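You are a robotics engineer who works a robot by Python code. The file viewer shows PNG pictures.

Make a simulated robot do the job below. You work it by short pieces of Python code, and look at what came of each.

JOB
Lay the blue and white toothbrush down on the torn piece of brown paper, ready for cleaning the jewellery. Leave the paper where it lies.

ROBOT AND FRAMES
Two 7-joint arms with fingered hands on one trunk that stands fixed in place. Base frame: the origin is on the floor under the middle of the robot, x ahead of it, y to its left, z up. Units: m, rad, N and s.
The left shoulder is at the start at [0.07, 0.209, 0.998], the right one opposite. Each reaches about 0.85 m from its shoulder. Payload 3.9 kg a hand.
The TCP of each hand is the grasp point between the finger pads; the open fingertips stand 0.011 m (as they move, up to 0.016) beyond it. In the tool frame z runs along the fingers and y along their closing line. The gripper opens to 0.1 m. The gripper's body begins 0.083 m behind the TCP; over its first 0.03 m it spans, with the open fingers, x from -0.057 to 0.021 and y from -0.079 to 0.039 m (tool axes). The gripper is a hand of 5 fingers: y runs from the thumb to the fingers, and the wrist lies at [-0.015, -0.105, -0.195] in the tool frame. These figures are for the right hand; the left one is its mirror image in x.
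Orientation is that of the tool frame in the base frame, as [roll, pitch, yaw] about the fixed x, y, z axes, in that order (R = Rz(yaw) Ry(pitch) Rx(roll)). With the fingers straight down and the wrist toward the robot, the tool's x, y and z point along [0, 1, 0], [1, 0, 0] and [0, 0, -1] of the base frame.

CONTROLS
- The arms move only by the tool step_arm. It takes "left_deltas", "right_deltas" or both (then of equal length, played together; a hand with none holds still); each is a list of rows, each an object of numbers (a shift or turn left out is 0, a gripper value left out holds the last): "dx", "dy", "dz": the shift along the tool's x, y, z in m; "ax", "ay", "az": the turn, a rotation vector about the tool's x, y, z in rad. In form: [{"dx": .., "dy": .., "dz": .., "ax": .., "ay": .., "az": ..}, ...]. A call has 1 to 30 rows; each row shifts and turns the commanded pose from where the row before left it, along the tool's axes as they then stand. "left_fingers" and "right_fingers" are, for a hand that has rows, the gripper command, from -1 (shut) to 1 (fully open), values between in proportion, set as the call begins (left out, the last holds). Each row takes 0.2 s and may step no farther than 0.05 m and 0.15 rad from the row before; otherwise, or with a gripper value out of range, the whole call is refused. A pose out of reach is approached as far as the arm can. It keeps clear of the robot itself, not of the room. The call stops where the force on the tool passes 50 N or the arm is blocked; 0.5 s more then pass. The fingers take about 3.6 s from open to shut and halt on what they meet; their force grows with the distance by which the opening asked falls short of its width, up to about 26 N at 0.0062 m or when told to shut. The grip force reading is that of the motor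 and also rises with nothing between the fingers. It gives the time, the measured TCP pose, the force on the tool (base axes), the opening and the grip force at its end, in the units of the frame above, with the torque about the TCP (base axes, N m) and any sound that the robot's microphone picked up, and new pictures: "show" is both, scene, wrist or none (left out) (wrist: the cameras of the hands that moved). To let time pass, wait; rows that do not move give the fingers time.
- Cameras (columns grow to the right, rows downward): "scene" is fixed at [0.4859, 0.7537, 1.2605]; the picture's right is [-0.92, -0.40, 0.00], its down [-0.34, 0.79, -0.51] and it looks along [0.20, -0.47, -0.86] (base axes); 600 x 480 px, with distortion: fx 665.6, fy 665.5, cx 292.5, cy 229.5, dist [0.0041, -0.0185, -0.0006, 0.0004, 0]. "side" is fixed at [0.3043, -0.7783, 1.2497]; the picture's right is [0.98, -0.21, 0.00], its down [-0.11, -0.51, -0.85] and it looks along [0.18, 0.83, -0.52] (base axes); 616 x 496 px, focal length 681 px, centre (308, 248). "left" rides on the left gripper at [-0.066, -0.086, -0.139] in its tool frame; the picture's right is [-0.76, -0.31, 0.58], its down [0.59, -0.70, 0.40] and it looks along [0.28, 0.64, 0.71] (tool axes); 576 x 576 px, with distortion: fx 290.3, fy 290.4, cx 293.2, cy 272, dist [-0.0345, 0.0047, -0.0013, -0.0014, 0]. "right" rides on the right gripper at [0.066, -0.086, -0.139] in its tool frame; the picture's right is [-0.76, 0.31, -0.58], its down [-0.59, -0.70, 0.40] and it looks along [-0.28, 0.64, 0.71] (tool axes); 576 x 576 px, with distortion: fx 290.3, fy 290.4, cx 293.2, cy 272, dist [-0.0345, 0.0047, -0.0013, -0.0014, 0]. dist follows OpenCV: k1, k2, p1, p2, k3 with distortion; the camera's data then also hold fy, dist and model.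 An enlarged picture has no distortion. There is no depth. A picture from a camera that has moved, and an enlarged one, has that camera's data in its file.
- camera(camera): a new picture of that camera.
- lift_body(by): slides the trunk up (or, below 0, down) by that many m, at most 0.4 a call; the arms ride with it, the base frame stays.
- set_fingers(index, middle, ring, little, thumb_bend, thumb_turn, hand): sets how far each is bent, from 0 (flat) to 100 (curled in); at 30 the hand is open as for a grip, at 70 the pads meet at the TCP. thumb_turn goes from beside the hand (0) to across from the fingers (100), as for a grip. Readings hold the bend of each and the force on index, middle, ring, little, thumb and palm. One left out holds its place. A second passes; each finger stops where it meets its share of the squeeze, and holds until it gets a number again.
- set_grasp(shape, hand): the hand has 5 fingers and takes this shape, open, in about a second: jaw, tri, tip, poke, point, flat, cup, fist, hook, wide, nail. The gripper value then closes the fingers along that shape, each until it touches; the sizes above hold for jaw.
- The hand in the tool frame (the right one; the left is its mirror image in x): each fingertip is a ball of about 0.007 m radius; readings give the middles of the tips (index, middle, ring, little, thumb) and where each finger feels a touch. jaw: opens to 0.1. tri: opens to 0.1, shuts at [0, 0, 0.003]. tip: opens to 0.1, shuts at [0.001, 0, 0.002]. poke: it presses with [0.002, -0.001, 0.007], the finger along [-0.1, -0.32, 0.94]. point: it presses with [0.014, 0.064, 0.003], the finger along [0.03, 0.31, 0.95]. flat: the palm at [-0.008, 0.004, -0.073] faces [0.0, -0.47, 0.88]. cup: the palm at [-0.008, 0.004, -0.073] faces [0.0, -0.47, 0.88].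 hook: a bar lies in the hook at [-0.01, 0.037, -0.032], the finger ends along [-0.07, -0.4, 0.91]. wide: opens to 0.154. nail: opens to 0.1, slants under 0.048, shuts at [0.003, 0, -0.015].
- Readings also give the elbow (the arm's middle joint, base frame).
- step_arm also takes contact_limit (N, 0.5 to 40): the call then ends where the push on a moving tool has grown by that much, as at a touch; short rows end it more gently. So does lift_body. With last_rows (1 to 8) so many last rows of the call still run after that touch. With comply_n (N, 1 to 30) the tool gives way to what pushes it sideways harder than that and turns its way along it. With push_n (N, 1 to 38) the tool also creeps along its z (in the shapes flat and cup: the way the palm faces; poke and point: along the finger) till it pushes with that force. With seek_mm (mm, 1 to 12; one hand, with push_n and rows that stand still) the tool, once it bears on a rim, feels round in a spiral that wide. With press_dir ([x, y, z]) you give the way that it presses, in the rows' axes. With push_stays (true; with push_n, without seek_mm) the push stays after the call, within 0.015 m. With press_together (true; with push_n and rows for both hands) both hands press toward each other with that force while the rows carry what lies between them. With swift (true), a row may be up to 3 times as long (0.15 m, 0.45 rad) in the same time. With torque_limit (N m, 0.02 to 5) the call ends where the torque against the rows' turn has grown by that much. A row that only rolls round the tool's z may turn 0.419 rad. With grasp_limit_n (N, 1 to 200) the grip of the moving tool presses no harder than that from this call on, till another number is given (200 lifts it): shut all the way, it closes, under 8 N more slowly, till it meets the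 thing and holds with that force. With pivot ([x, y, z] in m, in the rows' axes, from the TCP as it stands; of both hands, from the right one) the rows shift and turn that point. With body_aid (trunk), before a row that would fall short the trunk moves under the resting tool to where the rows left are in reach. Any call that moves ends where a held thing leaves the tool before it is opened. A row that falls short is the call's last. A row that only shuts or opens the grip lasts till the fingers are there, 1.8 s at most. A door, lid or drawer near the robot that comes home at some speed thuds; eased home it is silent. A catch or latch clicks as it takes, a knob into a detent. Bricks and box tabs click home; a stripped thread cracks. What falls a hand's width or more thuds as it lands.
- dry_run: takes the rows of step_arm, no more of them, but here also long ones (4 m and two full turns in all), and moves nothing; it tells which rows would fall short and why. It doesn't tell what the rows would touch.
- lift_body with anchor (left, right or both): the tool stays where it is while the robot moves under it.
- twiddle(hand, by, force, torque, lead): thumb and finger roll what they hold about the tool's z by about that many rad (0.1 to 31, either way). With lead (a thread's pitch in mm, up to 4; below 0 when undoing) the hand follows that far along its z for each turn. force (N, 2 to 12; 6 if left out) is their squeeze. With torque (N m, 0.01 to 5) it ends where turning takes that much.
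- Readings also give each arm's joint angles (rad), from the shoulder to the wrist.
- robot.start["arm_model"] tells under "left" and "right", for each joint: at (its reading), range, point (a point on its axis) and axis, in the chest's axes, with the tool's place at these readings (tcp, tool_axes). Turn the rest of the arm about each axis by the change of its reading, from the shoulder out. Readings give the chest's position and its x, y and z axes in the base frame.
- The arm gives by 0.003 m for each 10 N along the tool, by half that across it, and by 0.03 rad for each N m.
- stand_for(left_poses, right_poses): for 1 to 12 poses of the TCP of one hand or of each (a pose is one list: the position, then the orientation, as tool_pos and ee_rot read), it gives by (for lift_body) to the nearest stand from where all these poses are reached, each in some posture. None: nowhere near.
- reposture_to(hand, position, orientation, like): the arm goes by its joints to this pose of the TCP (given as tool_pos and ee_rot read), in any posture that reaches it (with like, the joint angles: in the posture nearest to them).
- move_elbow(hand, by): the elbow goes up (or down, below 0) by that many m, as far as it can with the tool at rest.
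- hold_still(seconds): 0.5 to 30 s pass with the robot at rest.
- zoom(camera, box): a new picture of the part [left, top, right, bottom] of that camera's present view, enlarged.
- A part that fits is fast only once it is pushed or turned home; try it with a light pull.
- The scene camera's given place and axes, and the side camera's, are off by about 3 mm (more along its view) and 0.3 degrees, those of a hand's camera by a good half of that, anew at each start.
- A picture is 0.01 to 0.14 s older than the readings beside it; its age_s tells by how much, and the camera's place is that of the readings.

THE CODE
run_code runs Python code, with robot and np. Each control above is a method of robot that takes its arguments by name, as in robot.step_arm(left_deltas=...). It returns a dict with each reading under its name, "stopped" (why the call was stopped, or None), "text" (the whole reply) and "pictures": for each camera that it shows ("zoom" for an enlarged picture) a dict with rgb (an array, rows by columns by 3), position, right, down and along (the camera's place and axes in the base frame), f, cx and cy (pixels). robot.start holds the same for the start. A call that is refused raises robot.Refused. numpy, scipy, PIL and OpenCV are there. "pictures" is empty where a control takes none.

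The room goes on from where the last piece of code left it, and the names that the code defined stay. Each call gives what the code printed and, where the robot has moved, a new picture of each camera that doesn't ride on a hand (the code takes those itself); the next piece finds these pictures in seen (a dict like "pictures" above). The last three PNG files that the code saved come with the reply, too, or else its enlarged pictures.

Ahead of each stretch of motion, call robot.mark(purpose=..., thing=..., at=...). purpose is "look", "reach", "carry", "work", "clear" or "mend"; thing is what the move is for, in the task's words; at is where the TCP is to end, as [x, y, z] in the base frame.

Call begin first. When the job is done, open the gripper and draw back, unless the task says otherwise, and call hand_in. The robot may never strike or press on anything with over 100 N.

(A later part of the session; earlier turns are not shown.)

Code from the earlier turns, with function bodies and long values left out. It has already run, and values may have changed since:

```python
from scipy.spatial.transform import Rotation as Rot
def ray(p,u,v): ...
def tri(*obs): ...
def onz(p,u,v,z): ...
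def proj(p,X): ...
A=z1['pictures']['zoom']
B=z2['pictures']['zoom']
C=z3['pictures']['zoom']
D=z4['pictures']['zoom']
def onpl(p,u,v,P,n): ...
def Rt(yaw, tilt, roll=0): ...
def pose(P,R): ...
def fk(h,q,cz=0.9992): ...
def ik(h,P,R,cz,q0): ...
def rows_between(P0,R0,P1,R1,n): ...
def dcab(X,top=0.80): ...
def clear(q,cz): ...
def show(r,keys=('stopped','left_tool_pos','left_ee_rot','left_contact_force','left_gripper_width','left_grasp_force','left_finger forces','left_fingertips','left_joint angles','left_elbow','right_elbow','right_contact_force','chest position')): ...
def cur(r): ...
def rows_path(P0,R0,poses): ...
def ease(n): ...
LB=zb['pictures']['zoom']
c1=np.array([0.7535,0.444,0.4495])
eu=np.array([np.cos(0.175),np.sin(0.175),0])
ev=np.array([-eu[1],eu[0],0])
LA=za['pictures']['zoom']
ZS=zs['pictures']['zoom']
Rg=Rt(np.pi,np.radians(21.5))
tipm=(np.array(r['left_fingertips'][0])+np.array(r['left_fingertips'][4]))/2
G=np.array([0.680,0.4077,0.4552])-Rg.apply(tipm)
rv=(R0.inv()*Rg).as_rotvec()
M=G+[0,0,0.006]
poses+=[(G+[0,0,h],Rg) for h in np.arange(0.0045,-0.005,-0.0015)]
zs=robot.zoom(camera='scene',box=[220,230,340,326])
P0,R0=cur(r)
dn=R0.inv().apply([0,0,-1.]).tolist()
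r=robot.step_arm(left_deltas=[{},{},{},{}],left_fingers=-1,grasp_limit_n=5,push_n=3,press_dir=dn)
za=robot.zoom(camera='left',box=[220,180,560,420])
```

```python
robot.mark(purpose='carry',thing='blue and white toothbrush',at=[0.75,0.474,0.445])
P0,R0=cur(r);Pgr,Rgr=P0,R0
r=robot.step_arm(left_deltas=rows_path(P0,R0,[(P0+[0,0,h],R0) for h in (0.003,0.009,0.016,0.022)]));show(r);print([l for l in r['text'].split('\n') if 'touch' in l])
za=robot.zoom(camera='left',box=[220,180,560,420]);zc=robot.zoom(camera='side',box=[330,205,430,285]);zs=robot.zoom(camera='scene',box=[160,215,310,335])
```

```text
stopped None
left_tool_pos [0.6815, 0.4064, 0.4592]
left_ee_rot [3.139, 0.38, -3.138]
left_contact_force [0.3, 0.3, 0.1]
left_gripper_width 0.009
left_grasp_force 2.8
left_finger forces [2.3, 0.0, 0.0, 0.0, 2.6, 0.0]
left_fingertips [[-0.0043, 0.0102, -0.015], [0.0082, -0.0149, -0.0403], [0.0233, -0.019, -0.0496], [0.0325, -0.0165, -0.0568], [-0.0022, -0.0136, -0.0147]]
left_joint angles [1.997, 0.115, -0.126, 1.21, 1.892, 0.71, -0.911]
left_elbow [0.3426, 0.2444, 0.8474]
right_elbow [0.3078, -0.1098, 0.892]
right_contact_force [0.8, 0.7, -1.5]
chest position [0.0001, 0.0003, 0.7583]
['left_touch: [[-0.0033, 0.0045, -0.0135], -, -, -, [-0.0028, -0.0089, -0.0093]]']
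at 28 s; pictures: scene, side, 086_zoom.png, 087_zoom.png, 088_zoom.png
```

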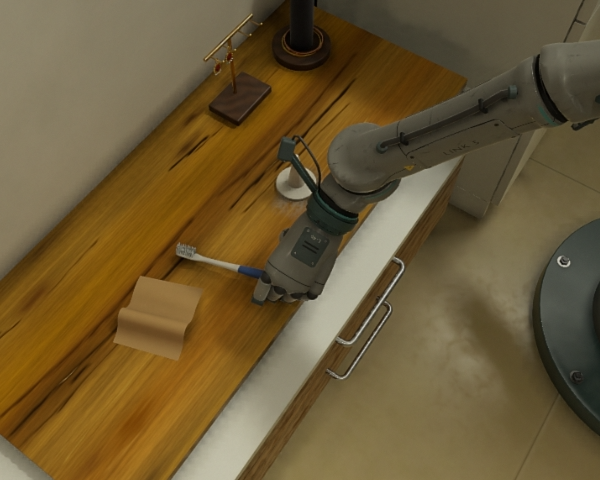

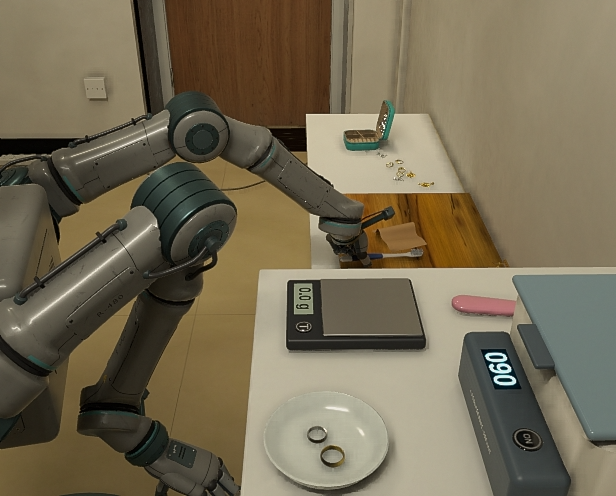

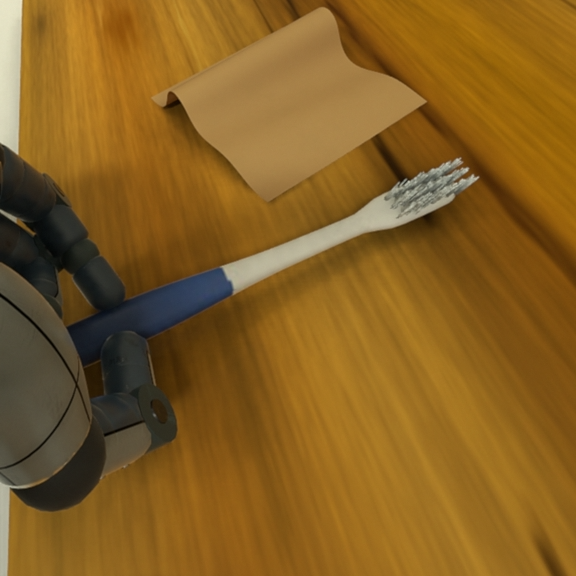

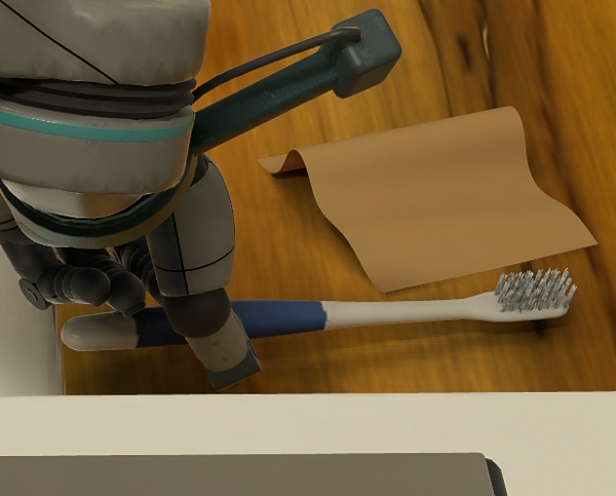

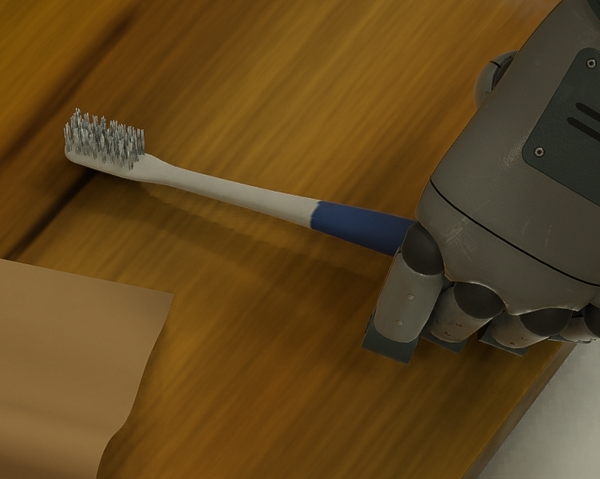

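```python
LA=za['pictures']['zoom'];ZC=zc['pictures']['zoom'];ZS=zs['pictures']['zoom']
def sh(p,dx):
    q=dict(p);q['position']=np.array(p['position'])+[dx,0,0];return q
bn=tri((sh(LA,-0.002),227,281),(ZC,324,315),(sh(ZS,0.0025),315,214.5));print('bn',bn)
nk=tri((sh(LA,-0.002),350,226),(ZC,460,308.5),(sh(ZS,0.0025),170,176));print('neck',nk)
tp=tri((sh(LA,-0.002),455,187),(ZC,570,305),(sh(ZS,0.0025),65,148));print('tip',tp)
print('orig neck',tri((sh(A,0.0025),283,137),(B,415,307)))
dv=nk[0]-bn[0];dv/=np.linalg.norm(dv);print(dv)
print('butt',onpl(ZC,62,335,bn[0],np.array([-dv[1],dv[0],0])))
z9=robot.zoom(camera='side',box=[385,235,435,275]);z10=robot.zoom(camera='scene',box=[165,230,225,278])
```

```text
bn (array([0.7175, 0.4063, 0.4681]), [0.0004, 0.0004, 0.0003])
neck (array([0.7692, 0.4106, 0.4617]), [0.002, 0.0004, 0.0017])
tip (array([0.8113, 0.4122, 0.4561]), [0.0009, 0.0009, 0.0002])
orig neck (array([0.7718, 0.4069, 0.4518]), [0.0, 0.0])
[ 0.9891  0.0827 -0.1223]
butt [0.6209 0.3982 0.4779]
at 28 s; pictures: 090_zoom.png, 091_zoom.png
```

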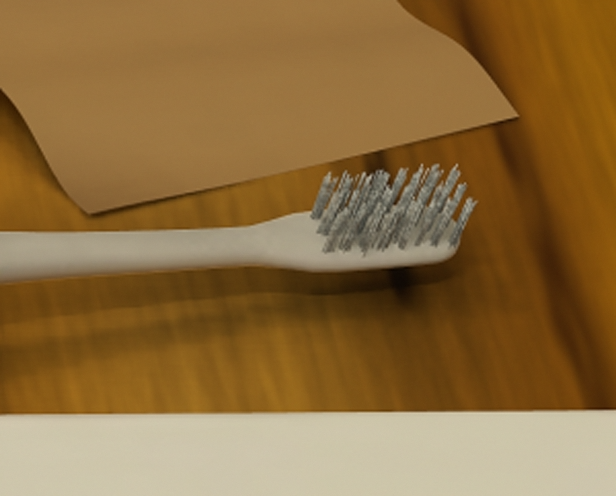

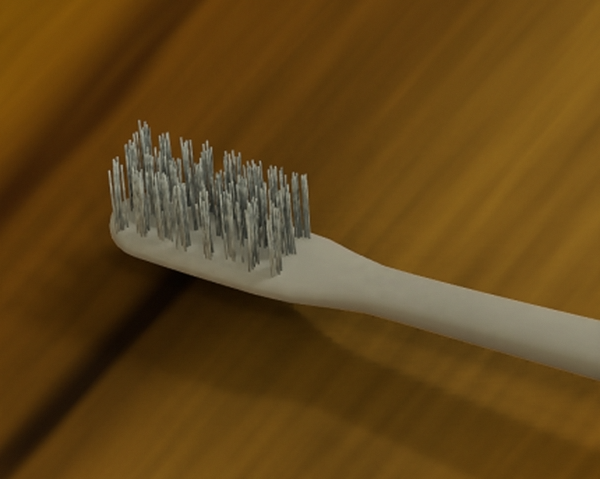

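```python
Pc,Rc=cur(r);tx=Rc.apply([1,0,0])
def tool(X): return Rc.inv().apply(X-Pc)
for nm,uv,x in [('ball',(105,290),-0.0043),('dip',(80,255),-0.0055),('pipdisc',(57,190),-0.015),('tball',(126,355),-0.0022),('tipdisc',(159,410),-0.011)]:
    print(nm,tool(onpl(LA,*uv,Pc+tx*x,tx)))
print('pip',tool(tri((LA,57,190),(sh(ZS,0.003),368,330))[0]),'thumb ip',tool(tri((LA,159,410),(ZC,255,357))[0]))
# paper profile, each camera on its own corners
def prof(p,ca,cb,uvs,z=0.449):
    a=onz(p,*ca,z);b=onz(p,*cb,z);e=(b-a)/np.linalg.norm(b-a);n=np.array([e[1],-e[0],0])
    return np.array([[(onpl(p,*uv,a,n)-a)@e,onpl(p,*uv,a,n)[2]] for uv in uvs])
pn=prof(LB,(261.5,473.5),(37,226),[(240,447),(215,417),(192,382),(170,357),(148,334),(130,303),(117,272),(104,246),(89,234),(78,242),(67,251)]);print(pn.T)
print(prof(D,(232,391),(51,202),[(215,366),(200,343),(185,320),(170,301),(155,287),(142,272),(133,250),(127,228),(120,205),(112,190),(104,186),(96,194),(76,220)]).T)
print(prof(C,(517,102),(389,462),[(505,140),(490,172),(475,215),(460,255),(447,273),(432,292),(421,325),(416,365),(412,400)]).T)
pf=prof(LB,(541,312),(290,117),[(520,288),(497,268),(470,249),(445,234),(420,219),(403,196),(396,165),(390,128),(368,108)]);print(pf.T)
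BR={'butt':tool(np.array([0.621,0.3995,0.4775])),'bn':tool(bn[0]),'neck':tool(nk[0]),'tip':tool(tp[0])};print(BR)
```

```text
ball [-0.0043  0.0113 -0.0154]
dip [-0.0055  0.0214 -0.0264]
pipdisc [-0.015   0.0341 -0.0441]
tball [-0.0022 -0.0131 -0.0133]
tipdisc [-0.011  -0.038  -0.0233]
pip [-0.0101  0.0434 -0.0369] thumb ip [-0.0074 -0.0351 -0.0169]
[[0.0082 0.018  0.0277 0.0369 0.0465 0.0548 0.0608 0.0669 0.074  0.0797
  0.0858]
 [0.45   0.4509 0.4545 0.4549 0.4545 0.4588 0.4652 0.4697 0.4683 0.4608
  0.4524]]
[[0.0095 0.018  0.0265 0.035  0.0434 0.0508 0.0563 0.0603 0.0648 0.0697
  0.0741 0.0782 0.0884]
 [0.451  0.4531 0.4551 0.4561 0.4556 0.4561 0.4597 0.4641 0.4686 0.4705
  0.4693 0.4647 0.4513]]
[[0.0109 0.0223 0.035  0.0471 0.055  0.0638 0.0728 0.0804 0.0871]
 [0.4475 0.4511 0.4508 0.4515 0.4579 0.4656 0.4648 0.4561 0.4481]]
[[0.0076 0.0155 0.0247 0.0332 0.0422 0.0496 0.0546 0.0595 0.0685]
 [0.4512 0.4518 0.4513 0.45   0.4487 0.4517 0.4596 0.4693 0.4705]]
{'butt': array([ 0.0494, -0.0066, -0.0395]), 'bn': array([-0.0367, -0.0003,  0.0051]), 'neck': array([-0.0824,  0.0038,  0.0302]), 'tip': array([-0.1194,  0.0052,  0.051 ])}
at 28 s; pictures: none, as the robot has not moved
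```

```python
Qt=np.array([-0.003,-0.002,-0.013])   # brush axis between the tips, tool frame
def place_pose(u,s,z,tilt,yaw,roll):
    R=Rt(np.pi+yaw,np.radians(tilt),np.radians(-roll));Q=c1+u*eu+s*ev;Q[2]=z
    return Q-R.apply(Qt),R
def usz(X): return np.array([(X-c1)@eu,(X-c1)@ev,X[2]])
HP={'idx_dip':[-0.0055,0.023,-0.025],'idx_pip':[-0.007,0.042,-0.038],'th_ip':[-0.002,-0.037,-0.021],'ringhub':[0.038,0.03,-0.026],'lithub':[0.054,0.022,-0.034]}
for tilt in (30,32):
    Pp,Rp=place_pose(0.005,0.028,0.459,tilt,0.105,3)
    print(tilt,Pp,np.linalg.norm(Pp+Rp.apply([0.015,-0.105,-0.195])-[0.07,0.209,0.7583]))
    for k,v in {**BR,**HP}.items(): print('  ',k,usz(Pp+Rp.apply(v)))
    print(robot.dry_run(left_deltas=rows_path(Pc,Rc,[(Pp+[0,0,0.012],Rp),(Pp,Rp),(Pp-[0,0,0.004],Rp)]))['text'])
```

```text
30 [0.7571 0.4755 0.4464] 0.6258955451470376
   butt [-0.0538  0.0277  0.4555]
   bn [0.0433 0.027  0.4603]
   neck [0.0955 0.0274 0.4616]
   tip [0.138  0.0257 0.4621]
   idx_dip [0.0029 0.0526 0.4719]
   idx_pip [-0.001   0.0712  0.4849]
   th_ip [-0.0023 -0.0069  0.4636]
   ringhub [-0.0346  0.0633  0.4514]
   lithub [-0.053   0.0566  0.45  ]
every row is in reach
left fingertips at the last pose, as now bent (base frame): [[0.752, 0.485, 0.458], [0.732, 0.458, 0.472], [0.716, 0.452, 0.472], [0.704, 0.452, 0.474], [0.754, 0.461, 0.455]]
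32 [0.7576 0.4755 0.4465] 0.6219749157425336
   butt [-0.0536  0.0278  0.4534]
   bn [0.0432 0.0269 0.4617]
   neck [0.0954 0.0272 0.4647]
   tip [0.1378 0.0255 0.4667]
   idx_dip [0.0025 0.0526 0.4718]
   idx_pip [-0.0018  0.0713  0.4846]
   th_ip [-0.0025 -0.0068  0.4634]
   ringhub [-0.0343  0.0634  0.45  ]
   lithub [-0.0526  0.0567  0.4479]
every row is in reach
left fingertips at the last pose, as now bent (base frame): [[0.752, 0.485, 0.458], [0.732, 0.458, 0.472], [0.715, 0.452, 0.47], [0.703, 0.452, 0.472], [0.754, 0.461, 0.455]]
at 28 s; pictures: scene, side
```

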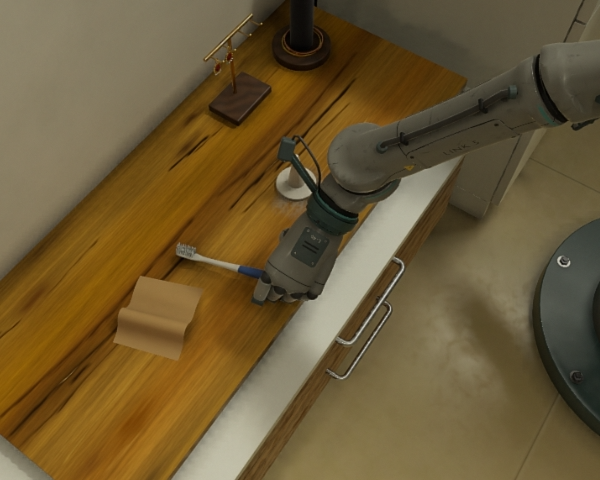

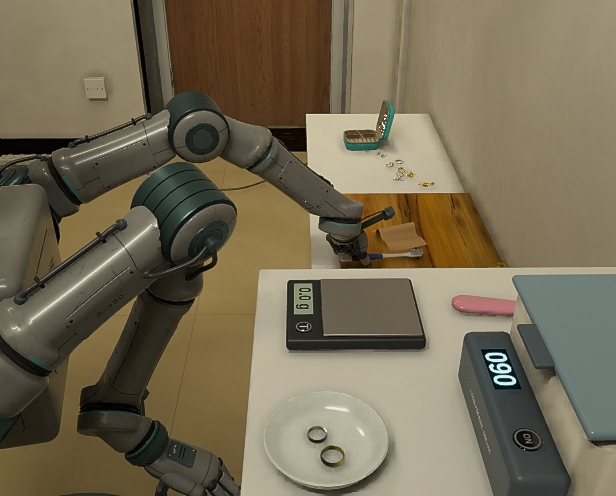

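```python
Pp,Rp=place_pose(0.004,0.029,0.459,32,0.115,4)
Q0=Pc+Rc.apply(Qt);Q1=Pp+Rp.apply(Qt)+[0,0,0.012];rv=(Rc.inv()*Rp).as_rotvec()
poses=[]
for s in ease(12):
    R=Rc*Rot.from_rotvec(rv*(1-(1-s)**2));Q=Q0+(Q1-Q0)*s+[0,0,0.008*np.sin(np.pi*s)]
    poses.append((Q-R.apply(Qt),R))
robot.mark(purpose='carry',thing='blue and white toothbrush',at=Pp.tolist())
r=robot.step_arm(left_deltas=rows_path(Pc,Rc,poses));show(r);print([l for l in r['text'].split('\n') if 'touch' in l]);print(poses[-1][0])
za=robot.zoom(camera='left',box=[220,160,560,420]);zc=robot.zoom(camera='side',box=[350,195,460,283]);zs=robot.zoom(camera='scene',box=[90,240,270,384])
```

```text
stopped None
left_tool_pos [0.7573, 0.4789, 0.4583]
left_ee_rot [3.061, 0.556, -3.069]
left_contact_force [-0.4, -0.2, -0.2]
left_gripper_width 0.0087
left_grasp_force 3.4
left_finger forces [3.4, 0.0, 0.0, 0.1, 3.7, 0.0]
left_fingertips [[-0.0042, 0.0114, -0.0153], [0.0082, -0.0149, -0.0403], [0.0236, -0.0185, -0.0474], [0.0323, -0.0165, -0.0563], [-0.0022, -0.0136, -0.0147]]
left_joint angles [1.593, 0.222, -0.065, 0.499, 1.932, 0.853, -1.068]
left_elbow [0.3505, 0.2729, 0.7385]
right_elbow [0.3078, -0.1098, 0.892]
right_contact_force [0.6, -0.6, 0.7]
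chest position [0.0002, 0.0004, 0.7583]
['left_touch: [[-0.003, 0.0056, -0.0131], -, -, -, [-0.0022, -0.0081, -0.0089]]']
[0.7564 0.4766 0.4586]
at 31 s; pictures: scene, side, 096_zoom.png, 097_zoom.png, 098_zoom.png
```

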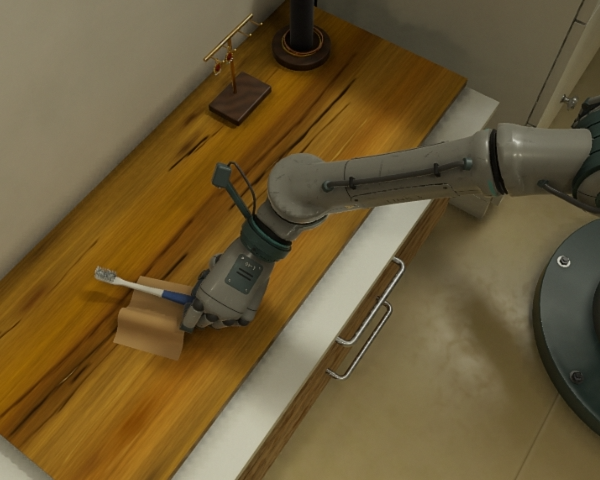

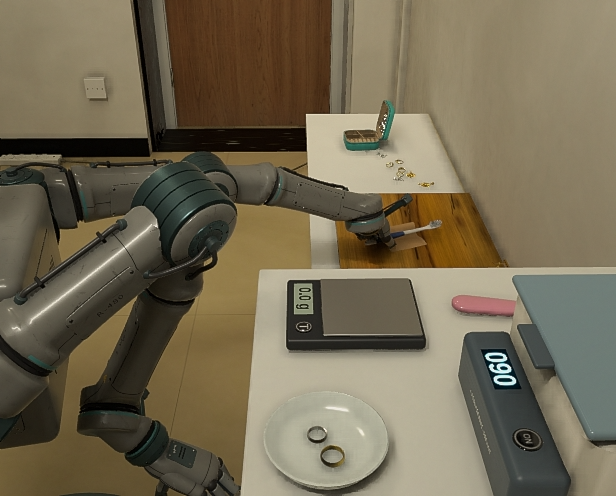

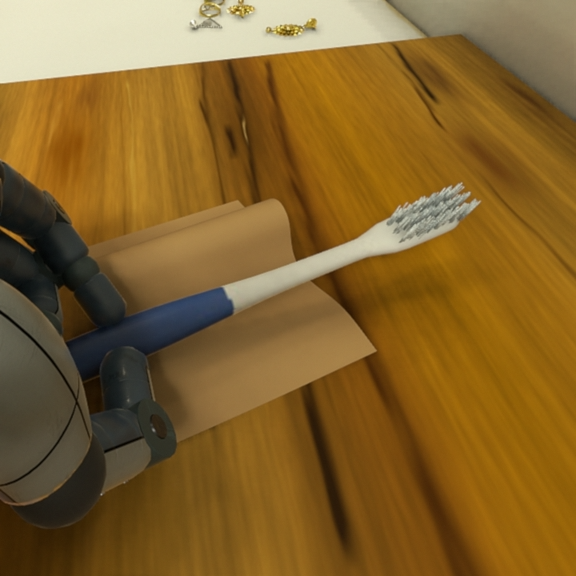

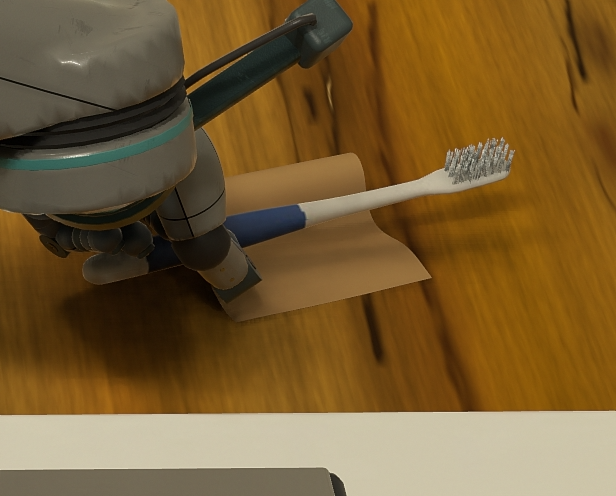

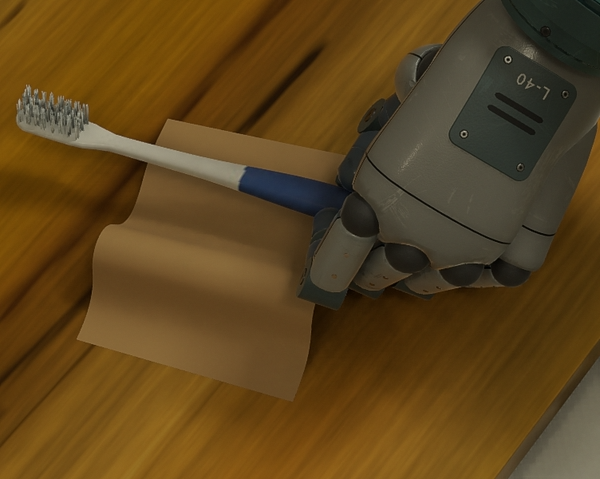

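```python
LA=za['pictures']['zoom'];ZC=zc['pictures']['zoom'];ZS=zs['pictures']['zoom']
for nm,a,b,c in [('bn',(229,300),(303,215.5),(243,178)),('neck',(355,250),(415,188),(115,145)),('tip',(457,213),(509,166),(16,117))]:
    X,e=tri((sh(LA,-0.002),*a),(ZC,*b),(sh(ZS,0.0025),*c));print(nm,usz(X),e)
Pc,Rc=cur(r);print('Q',usz(Pc+Rc.apply(Qt)))
hs=[0.003,0.006,0.008,0.0095,0.011,0.012,0.013,0.014]
poses=[(Pc+np.array([0,-0.002*min(1,h/0.008),-h]),Rc) for h in hs]
r=robot.step_arm(left_deltas=rows_path(Pc,Rc,poses),contact_limit=1.8);show(r);print([l for l in r['text'].split('\n') if 'touch' in l])
za=robot.zoom(camera='left',box=[220,160,560,420]);zc=robot.zoom(camera='side',box=[350,195,460,283]);zs=robot.zoom(camera='scene',box=[90,240,270,384])
```

```text
bn [0.0433 0.0293 0.4732] [0.0008, 0.0007, 0.0005]
neck [0.0951 0.0288 0.4752] [0.0013, 0.0009, 0.001]
tip [0.1376 0.0267 0.4771] [0.0014, 0.0012, 0.0004]
Q [0.0053 0.0311 0.4708]
stopped None
left_tool_pos [0.7573, 0.4757, 0.4443]
left_ee_rot [3.061, 0.556, -3.069]
left_contact_force [0.5, 0.1, 1.4]
left_gripper_width 0.0087
left_grasp_force 3.0
left_finger forces [3.5, 0.0, 0.0, 0.0, 3.6, 0.1]
left_fingertips [[-0.0042, 0.0114, -0.0153], [0.0082, -0.0149, -0.0403], [0.0236, -0.0185, -0.0474], [0.0323, -0.0165, -0.0563], [-0.0022, -0.0136, -0.0147]]
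left_joint angles [1.538, 0.218, -0.052, 0.44, 1.934, 0.862, -1.072]
left_elbow [0.3491, 0.2725, 0.7218]
right_elbow [0.3078, -0.1098, 0.892]
right_contact_force [0.0, 0.1, -0.8]
chest position [0.0003, 0.0004, 0.7583]
['left_touch: [[-0.0028, 0.0063, -0.0135], -, -, -, [-0.0007, -0.0072, -0.0089]]']
at 33 s; pictures: scene, side, 101_zoom.png, 102_zoom.png, 103_zoom.png
```

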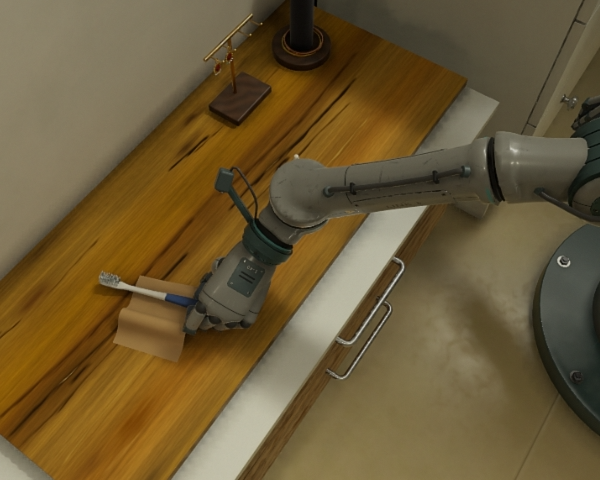

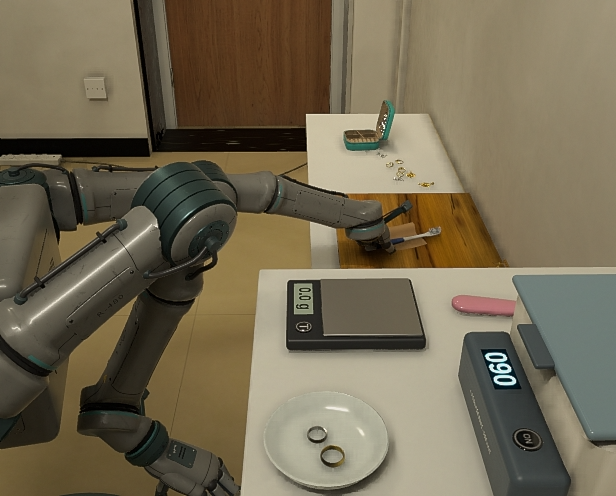

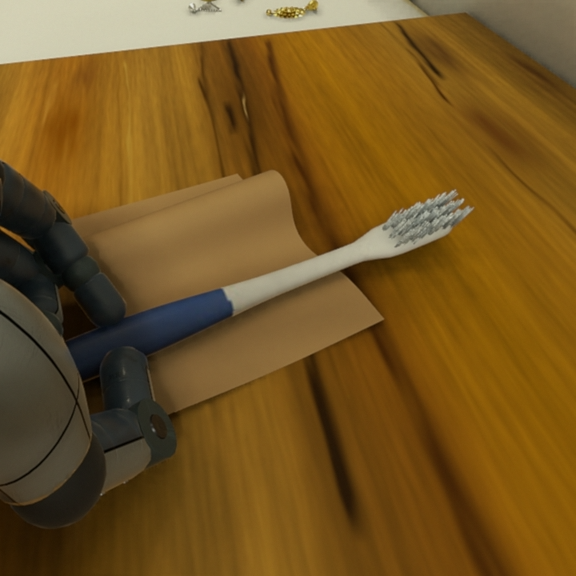

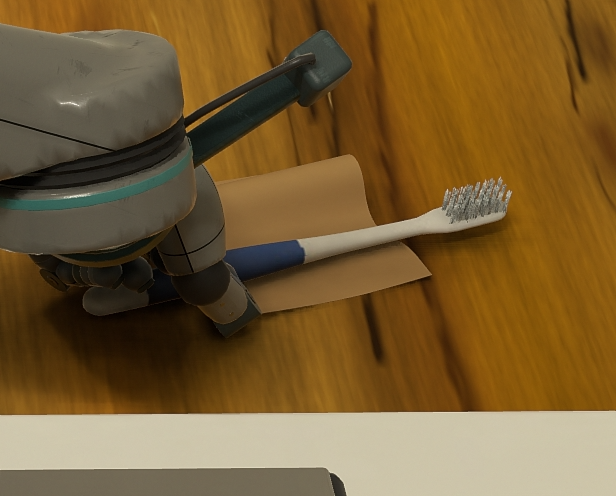

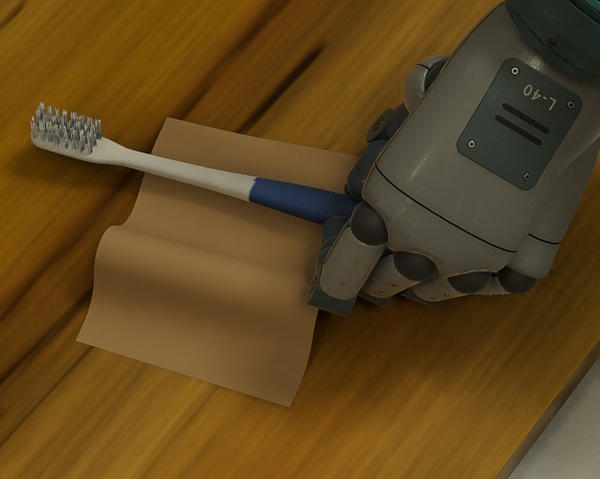

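```python
Pc,Rc=cur(r)
robot.mark(purpose='clear',thing='blue and white toothbrush',at=[0.62,0.43,0.60])
r=robot.step_arm(left_deltas=[{},{}],left_fingers=-0.56);show(r);print([l for l in r['text'].split('\n') if 'touch' in l or 'sound' in l])
za=robot.zoom(camera='left',box=[220,160,560,420]);zc=robot.zoom(camera='side',box=[350,195,460,283]);zs=robot.zoom(camera='scene',box=[90,240,270,384])
```

```text
stopped None
left_tool_pos [0.7575, 0.4756, 0.4448]
left_ee_rot [3.061, 0.559, -3.072]
left_contact_force [0.2, 1.4, 0.5]
left_gripper_width 0.0232
left_grasp_force 0.0
left_finger forces [0.0, 0.0, 0.1, 0.0, 0.1, 0.0]
left_fingertips [[-0.0026, 0.019, -0.0134], [0.0093, -0.0119, -0.0327], [0.0238, -0.0168, -0.0411], [0.0328, -0.0158, -0.0498], [-0.0029, -0.0189, -0.0155]]
left_joint angles [1.539, 0.218, -0.052, 0.44, 1.932, 0.86, -1.07]
left_elbow [0.3491, 0.2725, 0.7218]
right_elbow [0.3078, -0.1098, 0.892]
right_contact_force [0.1, 0.3, -0.7]
chest position [0.0002, 0.0003, 0.7583]
[]
at 35 s; pictures: scene, side, 106_zoom.png, 107_zoom.png, 108_zoom.png
```

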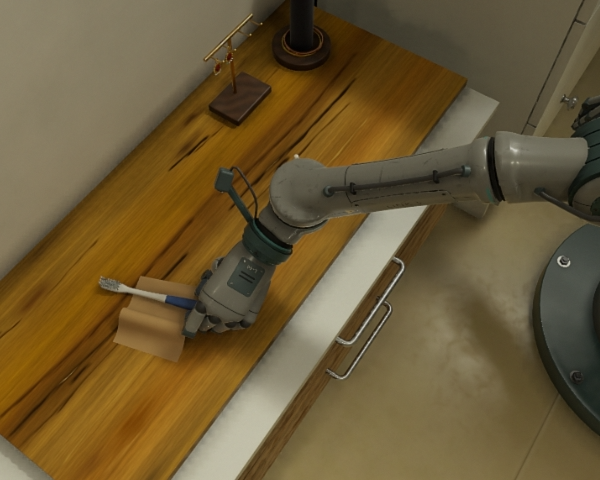

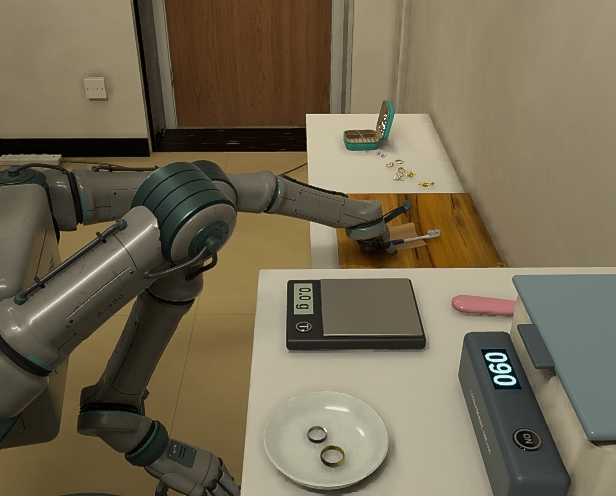

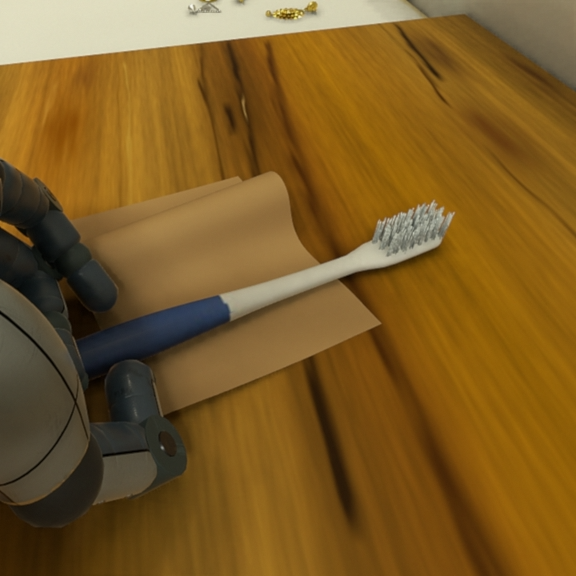

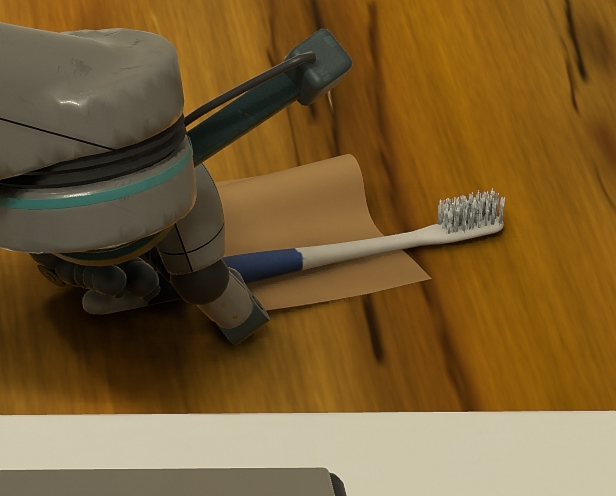

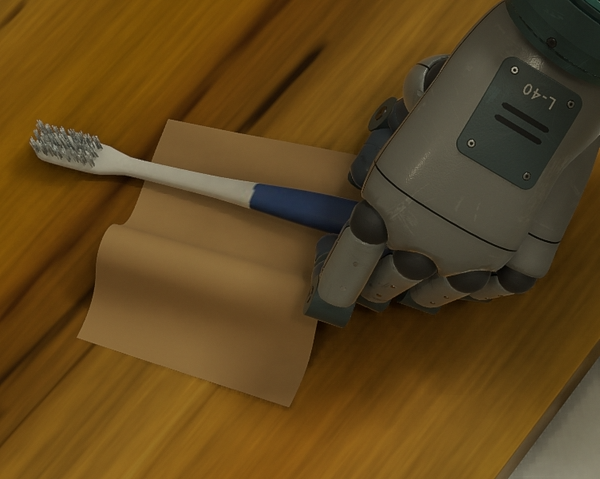

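```python
Pc,Rc=cur(r)
offs=[(0,0,0.004),(-0.001,0,0.012),(-0.004,-0.001,0.026),(-0.012,-0.003,0.046),(-0.027,-0.007,0.072),(-0.047,-0.012,0.098),(-0.067,-0.017,0.12),(-0.08,-0.021,0.134),(-0.086,-0.023,0.14)]
robot.mark(purpose='clear',thing='blue and white toothbrush',at=(Pc+offs[-1]).tolist())
r=robot.step_arm(left_deltas=rows_path(Pc,Rc,[(Pc+o,Rc) for o in offs[:3]]))
if not r['stopped']:
    r=robot.step_arm(left_deltas=rows_path(Pc+offs[2],Rc,[(Pc+o,Rc) for o in offs[3:]]),left_fingers=0.4)
show(r)
zc=robot.zoom(camera='side',box=[350,195,460,283]);zs=robot.zoom(camera='scene',box=[80,230,260,374])
```

```text
stopped None
left_tool_pos [0.6708, 0.4536, 0.5842]
left_ee_rot [3.062, 0.56, -3.072]
left_contact_force [0.9, -0.5, 0.2]
left_gripper_width 0.0705
left_grasp_force 0.1
left_finger forces [0.0, 0.0, 0.1, 0.1, 0.1, 0.0]
left_fingertips [[0.0002, 0.0417, 0.002], [0.0086, -0.0111, -0.0322], [0.0238, -0.0168, -0.0411], [0.0336, -0.0156, -0.0494], [-0.0001, -0.0431, 0.0012]]
left_joint angles [2.283, 0.063, -0.264, 1.422, 1.845, 0.667, -0.737]
left_elbow [0.307, 0.2351, 0.9255]
right_elbow [0.3078, -0.1098, 0.892]
right_contact_force [0.1, 0.7, -0.3]
chest position [0.0002, 0.0004, 0.7583]
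at 37 s; pictures: scene, side, 112_zoom.png, 113_zoom.png
```

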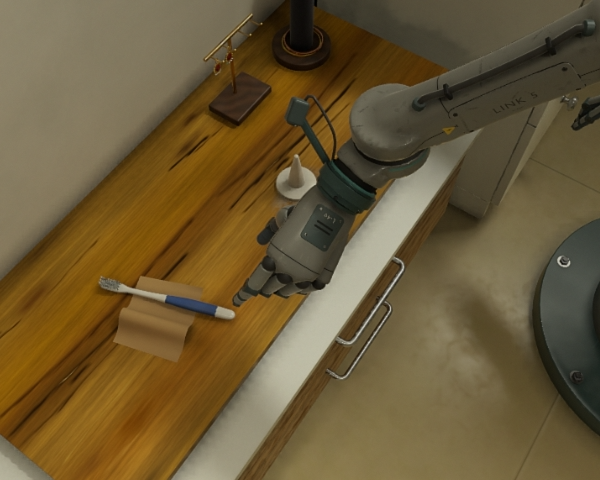

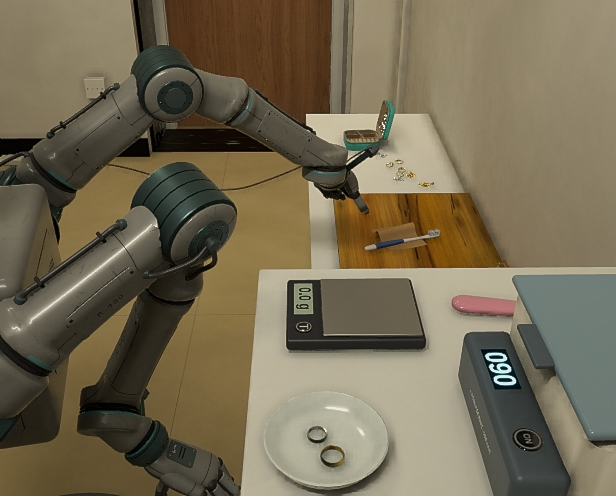

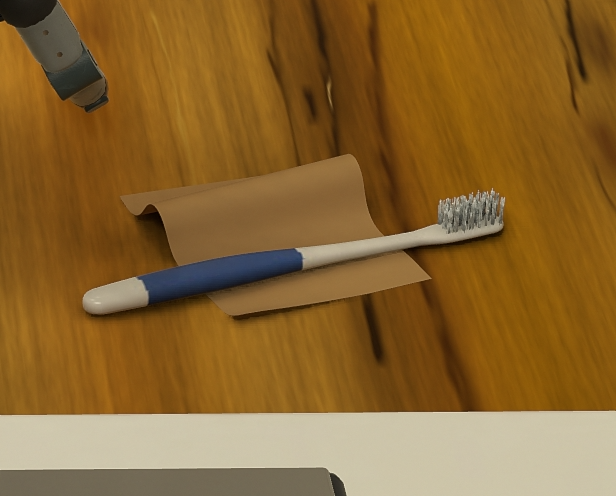

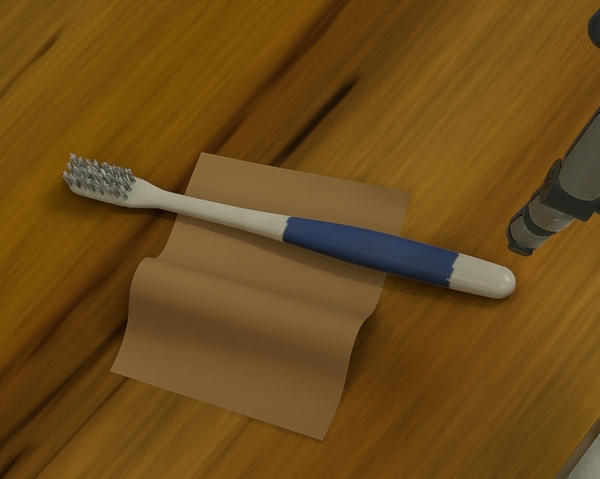

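```python
ZC=zc['pictures']['zoom'];ZS=sh(zs['pictures']['zoom'],0.0025);C2=sh(C,0.0025)
b=tri((ZC,83,302),(ZS,515,283))[0];t=tri((ZC,503,224),(ZS,64,179))[0];print(usz(b),usz(t),usz((b+t)/2))
for new,old in [(((233,317),(411,193)),((232,391),(517,102))),(((431,279),(201,152)),((538,322),(201,38))),(((121,197),(323,439)),((51,202),(389,462)))]:
    print(tri((ZC,*new[0]),(ZS,*new[1]))[0]-tri((D,*old[0]),(C2,*old[1]))[0])
```

```text
[-0.0534  0.0302  0.4549] [0.1383 0.0271 0.4508] [0.0424 0.0286 0.4528]
[-0.0011  0.0007  0.0024]
[-0.0002  0.0001 -0.0003]
[0.     0.0024 0.001 ]
at 37 s; pictures: none, as the robot has not moved
```

Request:
hand_in()

```text
Handed in.
```

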